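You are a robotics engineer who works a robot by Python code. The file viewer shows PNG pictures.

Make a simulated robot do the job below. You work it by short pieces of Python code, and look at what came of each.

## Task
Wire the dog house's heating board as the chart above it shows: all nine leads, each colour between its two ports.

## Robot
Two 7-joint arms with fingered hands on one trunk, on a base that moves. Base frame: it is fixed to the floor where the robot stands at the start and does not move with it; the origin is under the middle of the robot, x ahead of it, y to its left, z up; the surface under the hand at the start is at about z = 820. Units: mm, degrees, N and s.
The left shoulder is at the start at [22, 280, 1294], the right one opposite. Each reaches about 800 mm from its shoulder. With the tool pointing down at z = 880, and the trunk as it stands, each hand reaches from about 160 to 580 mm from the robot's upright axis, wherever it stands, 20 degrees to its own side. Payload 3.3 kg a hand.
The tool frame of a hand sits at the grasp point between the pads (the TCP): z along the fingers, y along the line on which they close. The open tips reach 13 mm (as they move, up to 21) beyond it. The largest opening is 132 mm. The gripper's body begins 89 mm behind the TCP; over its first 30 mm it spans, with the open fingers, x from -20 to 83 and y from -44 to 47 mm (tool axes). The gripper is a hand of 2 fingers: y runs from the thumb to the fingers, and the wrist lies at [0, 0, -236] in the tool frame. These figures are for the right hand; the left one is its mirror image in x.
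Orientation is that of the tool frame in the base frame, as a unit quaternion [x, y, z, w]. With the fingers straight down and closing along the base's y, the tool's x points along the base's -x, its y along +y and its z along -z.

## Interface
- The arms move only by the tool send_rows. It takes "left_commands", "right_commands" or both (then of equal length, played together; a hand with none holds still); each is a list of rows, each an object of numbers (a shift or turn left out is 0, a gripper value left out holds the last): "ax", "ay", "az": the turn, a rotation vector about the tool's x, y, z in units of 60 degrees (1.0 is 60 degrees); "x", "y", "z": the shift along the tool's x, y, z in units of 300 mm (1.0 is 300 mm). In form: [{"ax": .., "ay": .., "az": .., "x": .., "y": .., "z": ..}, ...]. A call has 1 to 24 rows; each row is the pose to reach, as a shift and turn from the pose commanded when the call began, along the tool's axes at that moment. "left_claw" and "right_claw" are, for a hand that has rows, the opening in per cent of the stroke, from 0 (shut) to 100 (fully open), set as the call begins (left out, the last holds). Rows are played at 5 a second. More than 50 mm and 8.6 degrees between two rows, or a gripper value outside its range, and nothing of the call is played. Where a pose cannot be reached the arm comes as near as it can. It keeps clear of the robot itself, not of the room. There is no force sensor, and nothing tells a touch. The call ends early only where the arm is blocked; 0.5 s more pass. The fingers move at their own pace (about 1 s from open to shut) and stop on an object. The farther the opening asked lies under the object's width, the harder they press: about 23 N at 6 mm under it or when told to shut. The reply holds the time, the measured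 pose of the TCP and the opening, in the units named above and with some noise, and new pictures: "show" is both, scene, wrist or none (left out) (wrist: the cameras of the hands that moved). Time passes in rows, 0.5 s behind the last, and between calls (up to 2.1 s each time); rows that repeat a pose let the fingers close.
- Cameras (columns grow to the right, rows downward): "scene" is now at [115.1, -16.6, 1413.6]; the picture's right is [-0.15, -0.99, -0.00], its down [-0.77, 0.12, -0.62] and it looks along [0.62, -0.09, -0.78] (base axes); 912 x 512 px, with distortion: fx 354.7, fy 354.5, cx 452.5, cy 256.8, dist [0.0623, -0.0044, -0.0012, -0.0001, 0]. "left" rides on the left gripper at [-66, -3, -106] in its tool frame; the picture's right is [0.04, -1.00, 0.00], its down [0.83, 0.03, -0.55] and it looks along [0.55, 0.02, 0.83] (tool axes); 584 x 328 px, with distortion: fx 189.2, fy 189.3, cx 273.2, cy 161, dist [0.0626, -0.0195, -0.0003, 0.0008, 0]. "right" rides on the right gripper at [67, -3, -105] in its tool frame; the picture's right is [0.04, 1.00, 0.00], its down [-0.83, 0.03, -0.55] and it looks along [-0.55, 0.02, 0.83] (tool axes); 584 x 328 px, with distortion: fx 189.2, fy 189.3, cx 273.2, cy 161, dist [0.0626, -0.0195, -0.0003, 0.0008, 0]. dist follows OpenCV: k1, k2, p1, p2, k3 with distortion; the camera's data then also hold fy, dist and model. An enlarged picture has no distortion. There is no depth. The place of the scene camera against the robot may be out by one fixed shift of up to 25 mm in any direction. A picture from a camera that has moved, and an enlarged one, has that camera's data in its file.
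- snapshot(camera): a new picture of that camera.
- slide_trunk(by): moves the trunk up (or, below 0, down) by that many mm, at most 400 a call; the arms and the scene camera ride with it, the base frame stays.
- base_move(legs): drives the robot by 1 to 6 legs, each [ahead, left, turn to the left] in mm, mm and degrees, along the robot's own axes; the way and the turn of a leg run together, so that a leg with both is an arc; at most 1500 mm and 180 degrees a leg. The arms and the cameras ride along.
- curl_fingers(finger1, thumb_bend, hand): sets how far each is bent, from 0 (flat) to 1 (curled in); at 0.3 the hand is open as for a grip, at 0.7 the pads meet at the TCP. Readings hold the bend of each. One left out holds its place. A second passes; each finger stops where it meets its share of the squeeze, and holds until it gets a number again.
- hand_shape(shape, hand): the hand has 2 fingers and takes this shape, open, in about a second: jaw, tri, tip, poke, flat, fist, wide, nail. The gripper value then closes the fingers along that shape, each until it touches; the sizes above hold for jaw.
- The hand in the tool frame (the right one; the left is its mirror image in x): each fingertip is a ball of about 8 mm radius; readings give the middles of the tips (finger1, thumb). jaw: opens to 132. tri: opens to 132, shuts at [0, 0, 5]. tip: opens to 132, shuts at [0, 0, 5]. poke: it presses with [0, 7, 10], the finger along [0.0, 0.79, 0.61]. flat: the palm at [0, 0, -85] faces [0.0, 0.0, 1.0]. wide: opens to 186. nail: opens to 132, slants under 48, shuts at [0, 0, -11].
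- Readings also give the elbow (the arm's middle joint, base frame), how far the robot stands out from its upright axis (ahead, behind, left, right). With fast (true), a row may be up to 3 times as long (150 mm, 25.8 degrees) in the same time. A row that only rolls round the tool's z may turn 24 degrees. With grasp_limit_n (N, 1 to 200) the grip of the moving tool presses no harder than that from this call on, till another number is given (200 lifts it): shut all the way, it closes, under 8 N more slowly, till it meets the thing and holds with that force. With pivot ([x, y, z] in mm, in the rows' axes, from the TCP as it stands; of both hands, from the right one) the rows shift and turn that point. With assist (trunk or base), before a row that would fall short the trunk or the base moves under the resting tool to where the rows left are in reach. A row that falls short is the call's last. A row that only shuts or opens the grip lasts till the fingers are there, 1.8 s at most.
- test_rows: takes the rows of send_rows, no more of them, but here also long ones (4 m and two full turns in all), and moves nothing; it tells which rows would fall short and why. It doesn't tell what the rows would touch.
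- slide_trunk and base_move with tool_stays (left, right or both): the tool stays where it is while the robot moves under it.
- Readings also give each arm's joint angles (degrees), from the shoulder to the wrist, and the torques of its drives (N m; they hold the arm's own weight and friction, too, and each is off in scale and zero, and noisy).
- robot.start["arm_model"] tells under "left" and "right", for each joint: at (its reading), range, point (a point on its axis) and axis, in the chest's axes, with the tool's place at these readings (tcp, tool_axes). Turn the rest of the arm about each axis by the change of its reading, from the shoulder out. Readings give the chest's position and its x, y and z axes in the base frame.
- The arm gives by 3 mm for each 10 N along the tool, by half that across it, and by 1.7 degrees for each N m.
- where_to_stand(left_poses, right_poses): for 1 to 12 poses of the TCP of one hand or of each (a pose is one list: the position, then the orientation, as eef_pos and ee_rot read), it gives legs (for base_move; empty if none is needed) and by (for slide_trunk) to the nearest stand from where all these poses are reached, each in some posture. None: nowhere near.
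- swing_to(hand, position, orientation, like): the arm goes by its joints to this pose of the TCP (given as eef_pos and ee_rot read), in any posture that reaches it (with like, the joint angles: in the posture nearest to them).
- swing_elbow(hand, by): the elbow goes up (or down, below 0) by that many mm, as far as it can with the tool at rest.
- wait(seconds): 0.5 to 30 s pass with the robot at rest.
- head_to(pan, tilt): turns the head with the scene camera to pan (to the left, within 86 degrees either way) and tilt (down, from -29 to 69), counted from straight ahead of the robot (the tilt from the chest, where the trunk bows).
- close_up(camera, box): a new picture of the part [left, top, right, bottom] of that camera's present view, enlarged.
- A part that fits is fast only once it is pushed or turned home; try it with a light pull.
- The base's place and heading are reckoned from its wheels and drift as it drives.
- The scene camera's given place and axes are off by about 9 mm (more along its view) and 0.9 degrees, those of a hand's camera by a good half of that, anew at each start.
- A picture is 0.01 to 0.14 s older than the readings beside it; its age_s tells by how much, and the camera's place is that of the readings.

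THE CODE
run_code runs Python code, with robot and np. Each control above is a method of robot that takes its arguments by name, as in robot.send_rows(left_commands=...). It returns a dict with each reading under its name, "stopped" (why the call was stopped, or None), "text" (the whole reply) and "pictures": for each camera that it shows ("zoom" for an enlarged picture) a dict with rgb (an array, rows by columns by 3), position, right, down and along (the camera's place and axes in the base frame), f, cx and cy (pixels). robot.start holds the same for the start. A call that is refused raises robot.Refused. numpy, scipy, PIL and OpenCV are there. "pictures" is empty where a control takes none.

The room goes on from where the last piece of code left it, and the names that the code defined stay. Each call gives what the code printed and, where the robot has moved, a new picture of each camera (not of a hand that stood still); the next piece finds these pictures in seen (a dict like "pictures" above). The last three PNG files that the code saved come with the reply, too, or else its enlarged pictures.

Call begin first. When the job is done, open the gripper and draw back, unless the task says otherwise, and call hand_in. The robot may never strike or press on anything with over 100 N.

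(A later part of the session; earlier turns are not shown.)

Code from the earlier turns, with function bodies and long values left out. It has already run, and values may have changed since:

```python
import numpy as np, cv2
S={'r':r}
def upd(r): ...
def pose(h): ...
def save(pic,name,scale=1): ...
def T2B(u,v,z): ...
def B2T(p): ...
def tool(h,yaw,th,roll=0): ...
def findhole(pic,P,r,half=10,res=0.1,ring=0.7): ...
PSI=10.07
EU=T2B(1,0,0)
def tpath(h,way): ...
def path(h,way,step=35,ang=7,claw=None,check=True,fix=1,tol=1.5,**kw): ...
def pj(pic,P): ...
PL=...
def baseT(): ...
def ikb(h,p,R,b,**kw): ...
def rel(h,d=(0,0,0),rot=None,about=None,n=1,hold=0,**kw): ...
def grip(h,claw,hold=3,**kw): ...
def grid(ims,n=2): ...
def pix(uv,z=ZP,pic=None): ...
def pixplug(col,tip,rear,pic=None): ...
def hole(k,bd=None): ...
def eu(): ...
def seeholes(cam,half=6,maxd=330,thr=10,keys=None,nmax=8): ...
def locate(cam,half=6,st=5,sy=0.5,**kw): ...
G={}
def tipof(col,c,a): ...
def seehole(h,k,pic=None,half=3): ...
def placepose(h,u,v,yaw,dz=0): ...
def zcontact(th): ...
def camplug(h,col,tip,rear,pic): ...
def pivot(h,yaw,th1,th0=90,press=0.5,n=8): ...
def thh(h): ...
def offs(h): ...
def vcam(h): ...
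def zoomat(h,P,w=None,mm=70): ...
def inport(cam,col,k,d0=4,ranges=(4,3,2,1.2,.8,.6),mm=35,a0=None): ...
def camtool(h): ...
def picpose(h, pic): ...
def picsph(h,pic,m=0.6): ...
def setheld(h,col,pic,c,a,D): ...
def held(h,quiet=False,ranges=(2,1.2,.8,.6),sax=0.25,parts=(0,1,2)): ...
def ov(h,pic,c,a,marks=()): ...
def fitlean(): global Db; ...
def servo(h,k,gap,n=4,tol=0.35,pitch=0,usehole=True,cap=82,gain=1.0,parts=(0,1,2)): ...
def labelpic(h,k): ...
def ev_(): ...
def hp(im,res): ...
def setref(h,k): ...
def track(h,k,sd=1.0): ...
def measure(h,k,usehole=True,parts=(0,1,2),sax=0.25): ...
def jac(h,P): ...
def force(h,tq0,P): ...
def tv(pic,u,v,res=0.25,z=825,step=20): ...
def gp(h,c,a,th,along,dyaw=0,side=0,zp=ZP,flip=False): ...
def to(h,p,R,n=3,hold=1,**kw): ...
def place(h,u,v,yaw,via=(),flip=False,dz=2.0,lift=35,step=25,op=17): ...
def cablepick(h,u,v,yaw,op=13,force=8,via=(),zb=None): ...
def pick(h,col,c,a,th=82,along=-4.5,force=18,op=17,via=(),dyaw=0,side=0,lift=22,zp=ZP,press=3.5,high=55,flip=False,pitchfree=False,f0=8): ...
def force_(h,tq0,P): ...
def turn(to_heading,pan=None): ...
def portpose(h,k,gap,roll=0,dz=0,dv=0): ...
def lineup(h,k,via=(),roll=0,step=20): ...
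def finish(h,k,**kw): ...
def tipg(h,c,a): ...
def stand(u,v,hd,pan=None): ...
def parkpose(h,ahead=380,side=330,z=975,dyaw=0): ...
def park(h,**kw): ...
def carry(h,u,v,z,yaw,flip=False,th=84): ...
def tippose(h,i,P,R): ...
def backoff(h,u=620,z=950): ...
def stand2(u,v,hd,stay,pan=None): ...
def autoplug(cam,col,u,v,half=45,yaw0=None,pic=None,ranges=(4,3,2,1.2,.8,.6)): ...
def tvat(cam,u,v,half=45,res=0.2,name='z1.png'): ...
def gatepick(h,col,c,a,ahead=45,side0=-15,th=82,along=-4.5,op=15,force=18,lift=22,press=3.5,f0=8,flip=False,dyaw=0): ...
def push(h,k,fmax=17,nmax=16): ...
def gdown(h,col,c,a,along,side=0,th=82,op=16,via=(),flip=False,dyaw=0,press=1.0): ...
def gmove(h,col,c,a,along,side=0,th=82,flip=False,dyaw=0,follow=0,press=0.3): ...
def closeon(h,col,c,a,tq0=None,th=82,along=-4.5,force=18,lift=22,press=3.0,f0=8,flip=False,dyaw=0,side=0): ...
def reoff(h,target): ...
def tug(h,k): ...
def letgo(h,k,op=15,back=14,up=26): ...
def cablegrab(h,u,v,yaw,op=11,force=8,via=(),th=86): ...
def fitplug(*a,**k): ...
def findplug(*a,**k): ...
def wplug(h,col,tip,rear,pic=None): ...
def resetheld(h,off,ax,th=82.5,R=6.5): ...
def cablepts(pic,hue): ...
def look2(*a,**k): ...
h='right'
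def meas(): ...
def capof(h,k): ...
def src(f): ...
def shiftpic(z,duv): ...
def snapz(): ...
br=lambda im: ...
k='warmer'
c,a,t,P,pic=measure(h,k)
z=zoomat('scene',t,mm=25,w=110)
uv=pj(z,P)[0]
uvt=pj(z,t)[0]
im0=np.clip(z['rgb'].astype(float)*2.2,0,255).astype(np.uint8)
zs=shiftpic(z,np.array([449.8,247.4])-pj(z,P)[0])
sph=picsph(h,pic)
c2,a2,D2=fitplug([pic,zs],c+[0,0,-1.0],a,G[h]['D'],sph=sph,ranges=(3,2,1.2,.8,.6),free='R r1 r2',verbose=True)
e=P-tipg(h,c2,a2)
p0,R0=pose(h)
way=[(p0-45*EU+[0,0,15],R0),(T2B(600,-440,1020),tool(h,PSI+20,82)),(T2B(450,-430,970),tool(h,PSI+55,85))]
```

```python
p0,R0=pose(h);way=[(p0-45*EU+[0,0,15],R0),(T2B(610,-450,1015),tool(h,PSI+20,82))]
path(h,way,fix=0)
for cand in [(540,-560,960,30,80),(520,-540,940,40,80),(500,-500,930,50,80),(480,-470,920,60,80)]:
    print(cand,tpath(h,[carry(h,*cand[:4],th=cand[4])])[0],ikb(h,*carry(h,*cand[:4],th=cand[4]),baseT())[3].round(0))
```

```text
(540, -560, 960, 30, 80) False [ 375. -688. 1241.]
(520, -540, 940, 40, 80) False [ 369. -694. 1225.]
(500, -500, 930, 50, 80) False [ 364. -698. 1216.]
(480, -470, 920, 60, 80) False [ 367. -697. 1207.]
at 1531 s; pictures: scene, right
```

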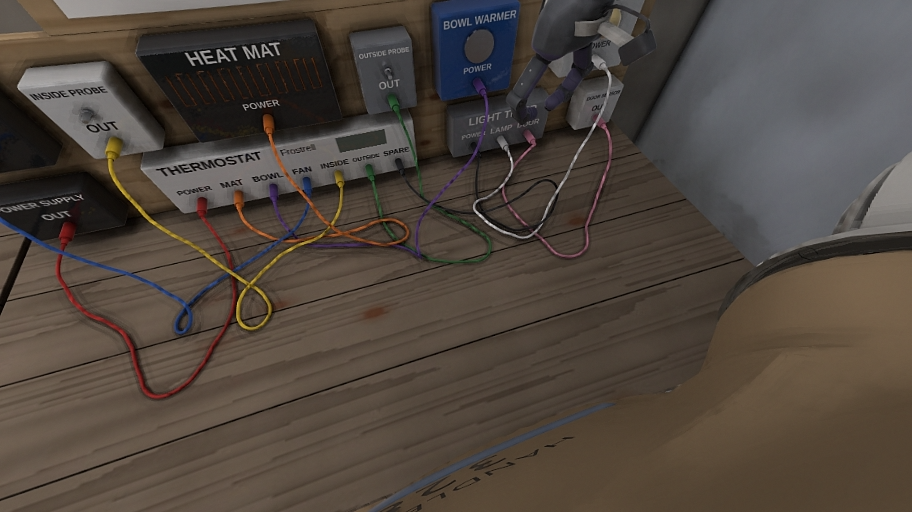

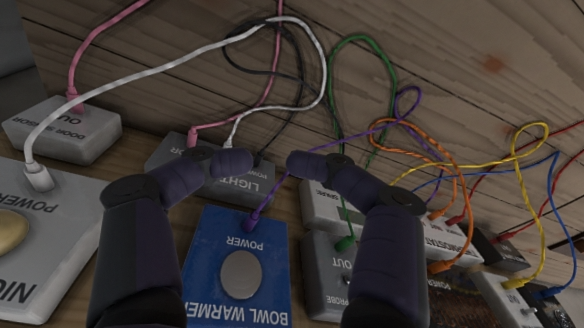

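```python
upd(robot.head_to(pan=-15,tilt=45))
PL=[('red','supply'),('red','TPOWER'),('orange','MAT'),('purple','BOWL'),('blue','FAN'),('yellow','INSIDE'),('green','OUTSIDE'),('black','SPARE'),('black','LPOWER'),('white','LLAMP'),('pink','LDOOR'),('pink','door'),('blue','vent'),('yellow','iprobe'),('orange','heat'),('green','oprobe'),('purple','warmer'),('white','lamp')]
def checkall(PL):
    T=[]
    for col,k in PL:
        r=inport('scene',col,k,d0=0.5);z=r[4];uv=pj(z,hole(k)-10*eu())[0];x,y=int(uv[0]),int(uv[1])
        im=np.pad(z['rgb'],((200,200),(200,200),(0,0)))[y+200-130:y+200+130,x+200-130:x+200+130]
        T.append(np.clip(im.astype(float)*1.7,0,255).astype(np.uint8))
    while len(T)%6:T.append(T[0]*0)
    save(np.vstack([np.hstack(T[i:i+6]) for i in range(0,len(T),6)]),'z1.png')
checkall(PL)
```

```text
red supply body-face gap 1.9 yaw 0.8 pitch 0.2
red TPOWER body-face gap 1.3 yaw 0.3 pitch -0.3
orange MAT body-face gap 1.4 yaw 0.1 pitch 1.5
purple BOWL body-face gap 1.2 yaw -0.7 pitch 1.0
blue FAN body-face gap 1.2 yaw 0.7 pitch -2.6
yellow INSIDE body-face gap 0.6 yaw -0.0 pitch 0.1
green OUTSIDE body-face gap 0.6 yaw -0.2 pitch 0.3
black SPARE body-face gap 0.4 yaw 0.2 pitch 0.7
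black LPOWER body-face gap 0.3 yaw -1.7 pitch 0.7
white LLAMP body-face gap -0.8 yaw 1.0 pitch 1.2
pink LDOOR body-face gap -0.9 yaw 1.2 pitch 1.3
pink door body-face gap -1.2 yaw 0.9 pitch 1.6
blue vent body-face gap 1.9 yaw 1.2 pitch 0.5
yellow iprobe body-face gap 2.2 yaw -0.0 pitch -1.1
orange heat body-face gap 0.9 yaw -0.1 pitch 0.6
green oprobe body-face gap 0.6 yaw -0.3 pitch -0.4
purple warmer body-face gap -0.6 yaw -0.1 pitch 2.5
white lamp body-face gap -0.9 yaw -1.3 pitch -1.9
at 1533 s; pictures: scene, z1.png
```

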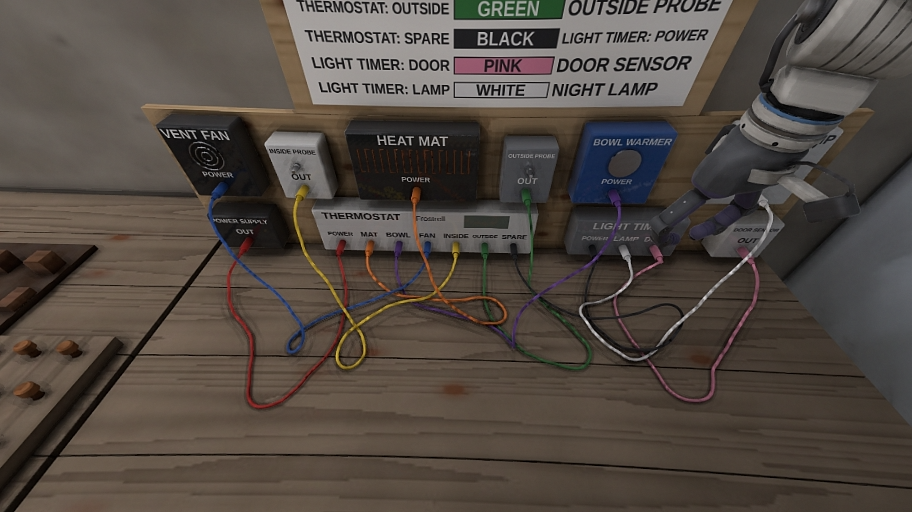

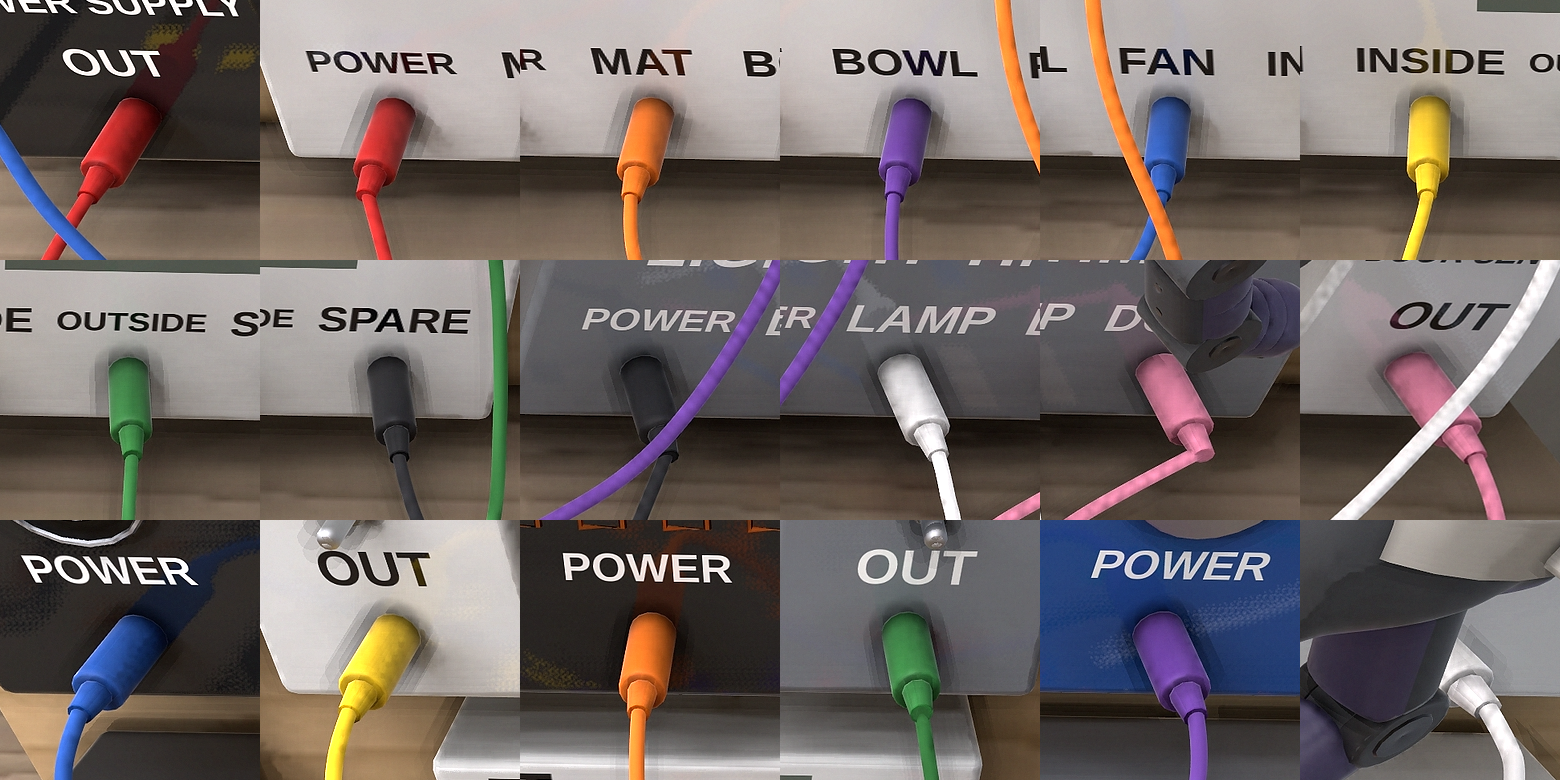

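```python
print(B2T(np.array(S['r']['right_elbow'])),baseT())
u0,v0,h0=baseT();stand(60,-140,h0)
grip('right',100,hold=3,grasp_limit_n=200);grip('left',100,hold=3)
upd(robot.head_to(pan=-18,tilt=27))
print(S['r']['right_width'],S['r']['left_width'],B2T(pose('right')[0]),B2T(pose('left')[0]))
r=robot.close_up(camera='scene',box=[260,20,760,300]);save(r['pictures']['zoom']['rgb'],'z1.png')
r=robot.close_up(camera='scene',box=[170,230,800,512]);save(r['pictures']['zoom']['rgb'],'z2.png')
```

```text
[ 429.91 -618.3  1318.3 ] (np.float64(133.83162707377056), np.float64(-171.74639907371332), 17.43)
base [  61.  -139.8   17.1] None
130.8 131.3 [ 538.33 -415.02 1017.3 ] [279.72 288.33 972.  ]
at 1540 s; pictures: scene, right, left, z1.png, z2.png
```

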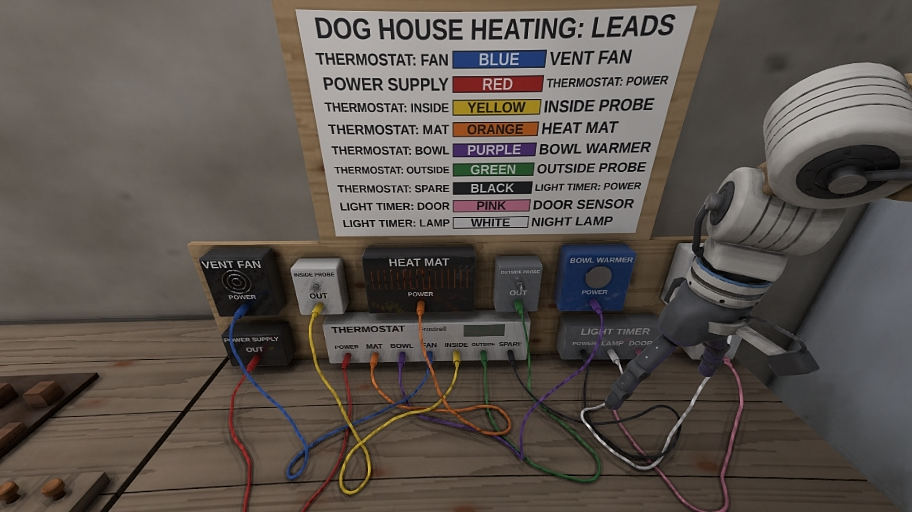

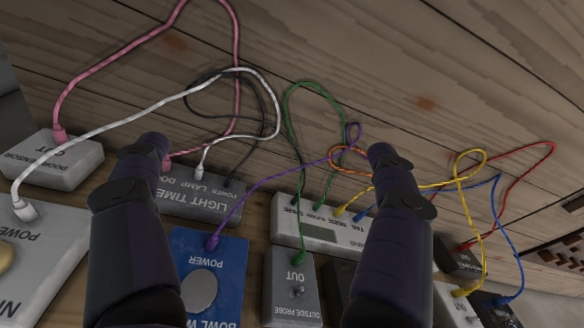

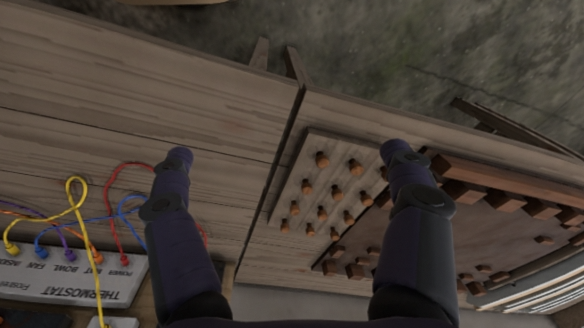

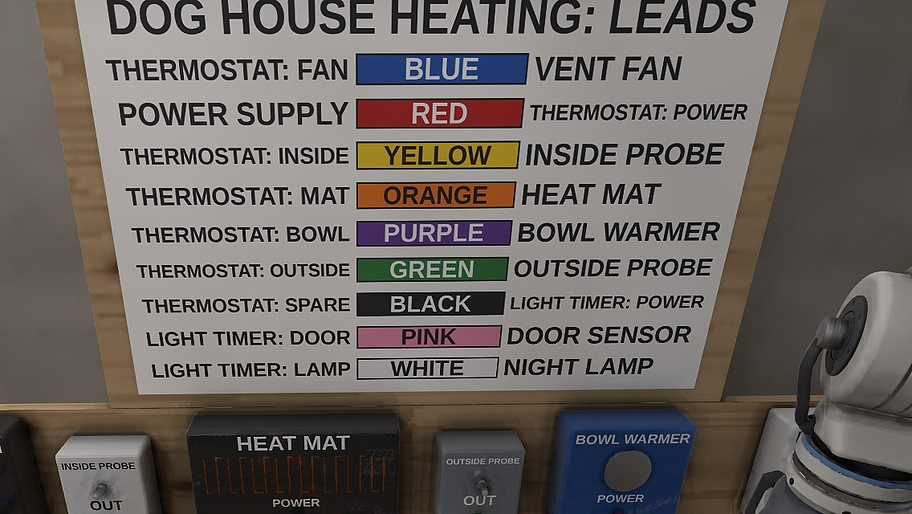

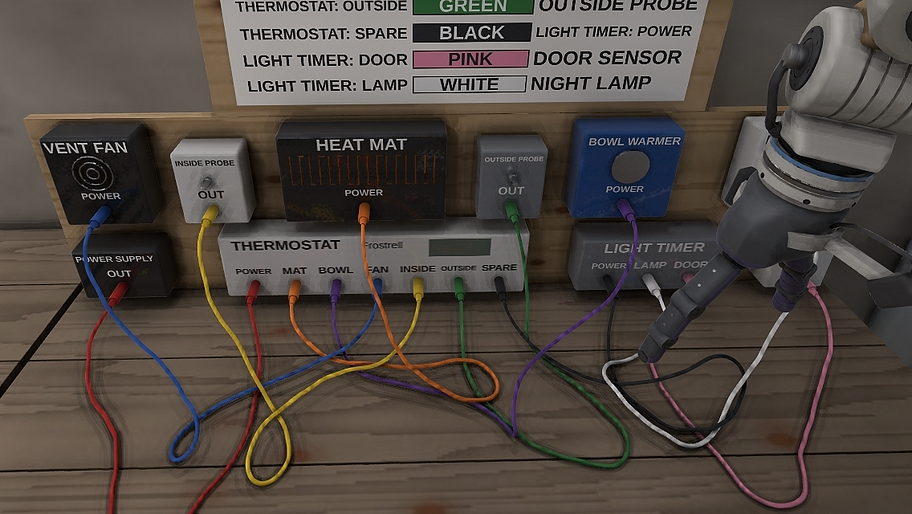

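```python
upd(robot.wait(seconds=5))
ims=[np.clip(zoomat('right',hole(k)-12*eu(),mm=45)['rgb'].astype(float)*1.6,0,255).astype(np.uint8) for k in ['lamp','door','LLAMP','warmer']]
save(grid(ims),'z1.png')
```

```text
at 1545 s; pictures: scene, z1.png
```

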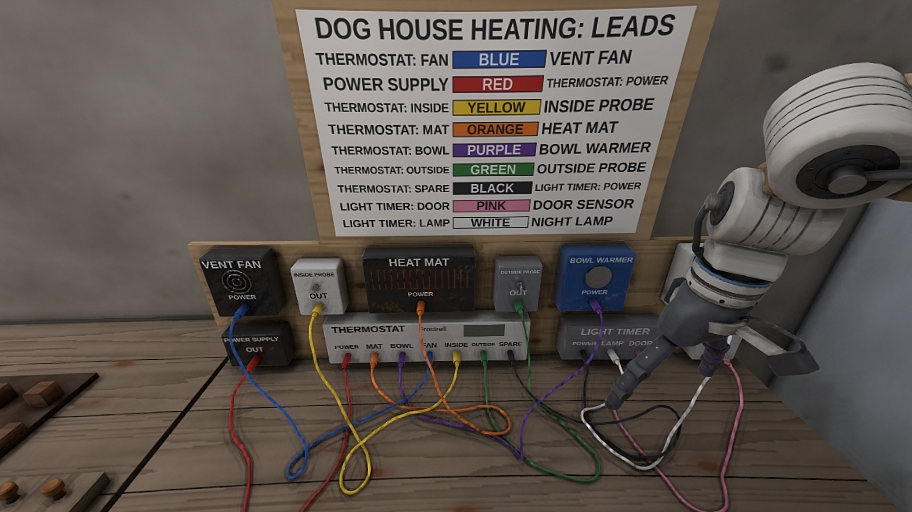

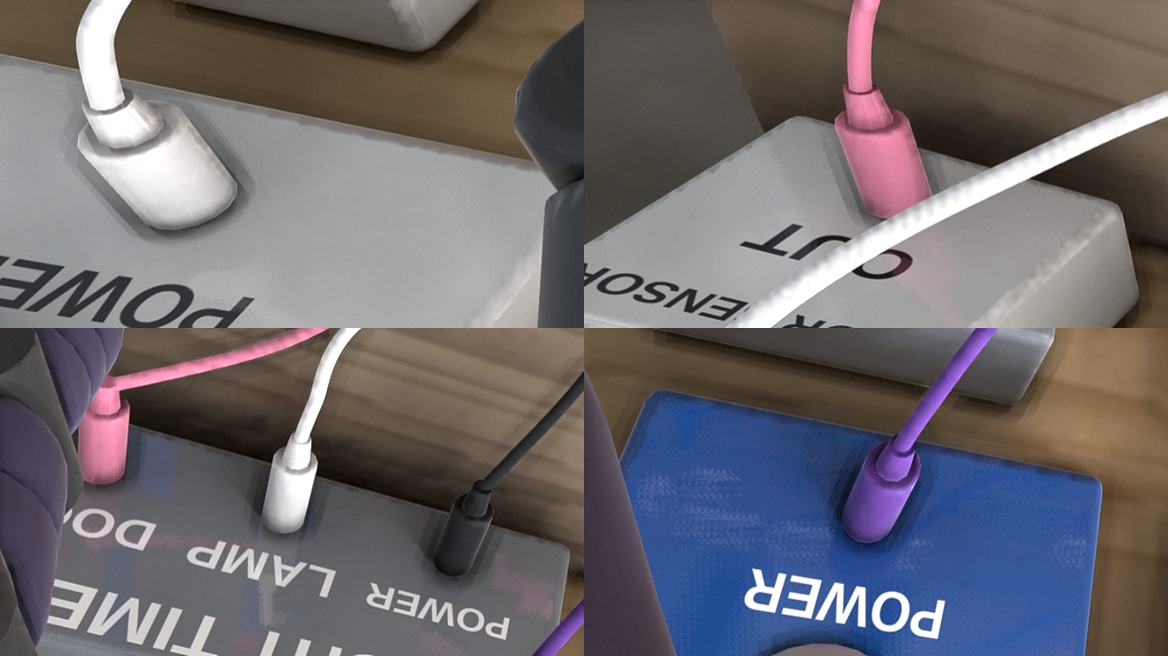

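Request:
hand_in()

```text
Handed in.
```

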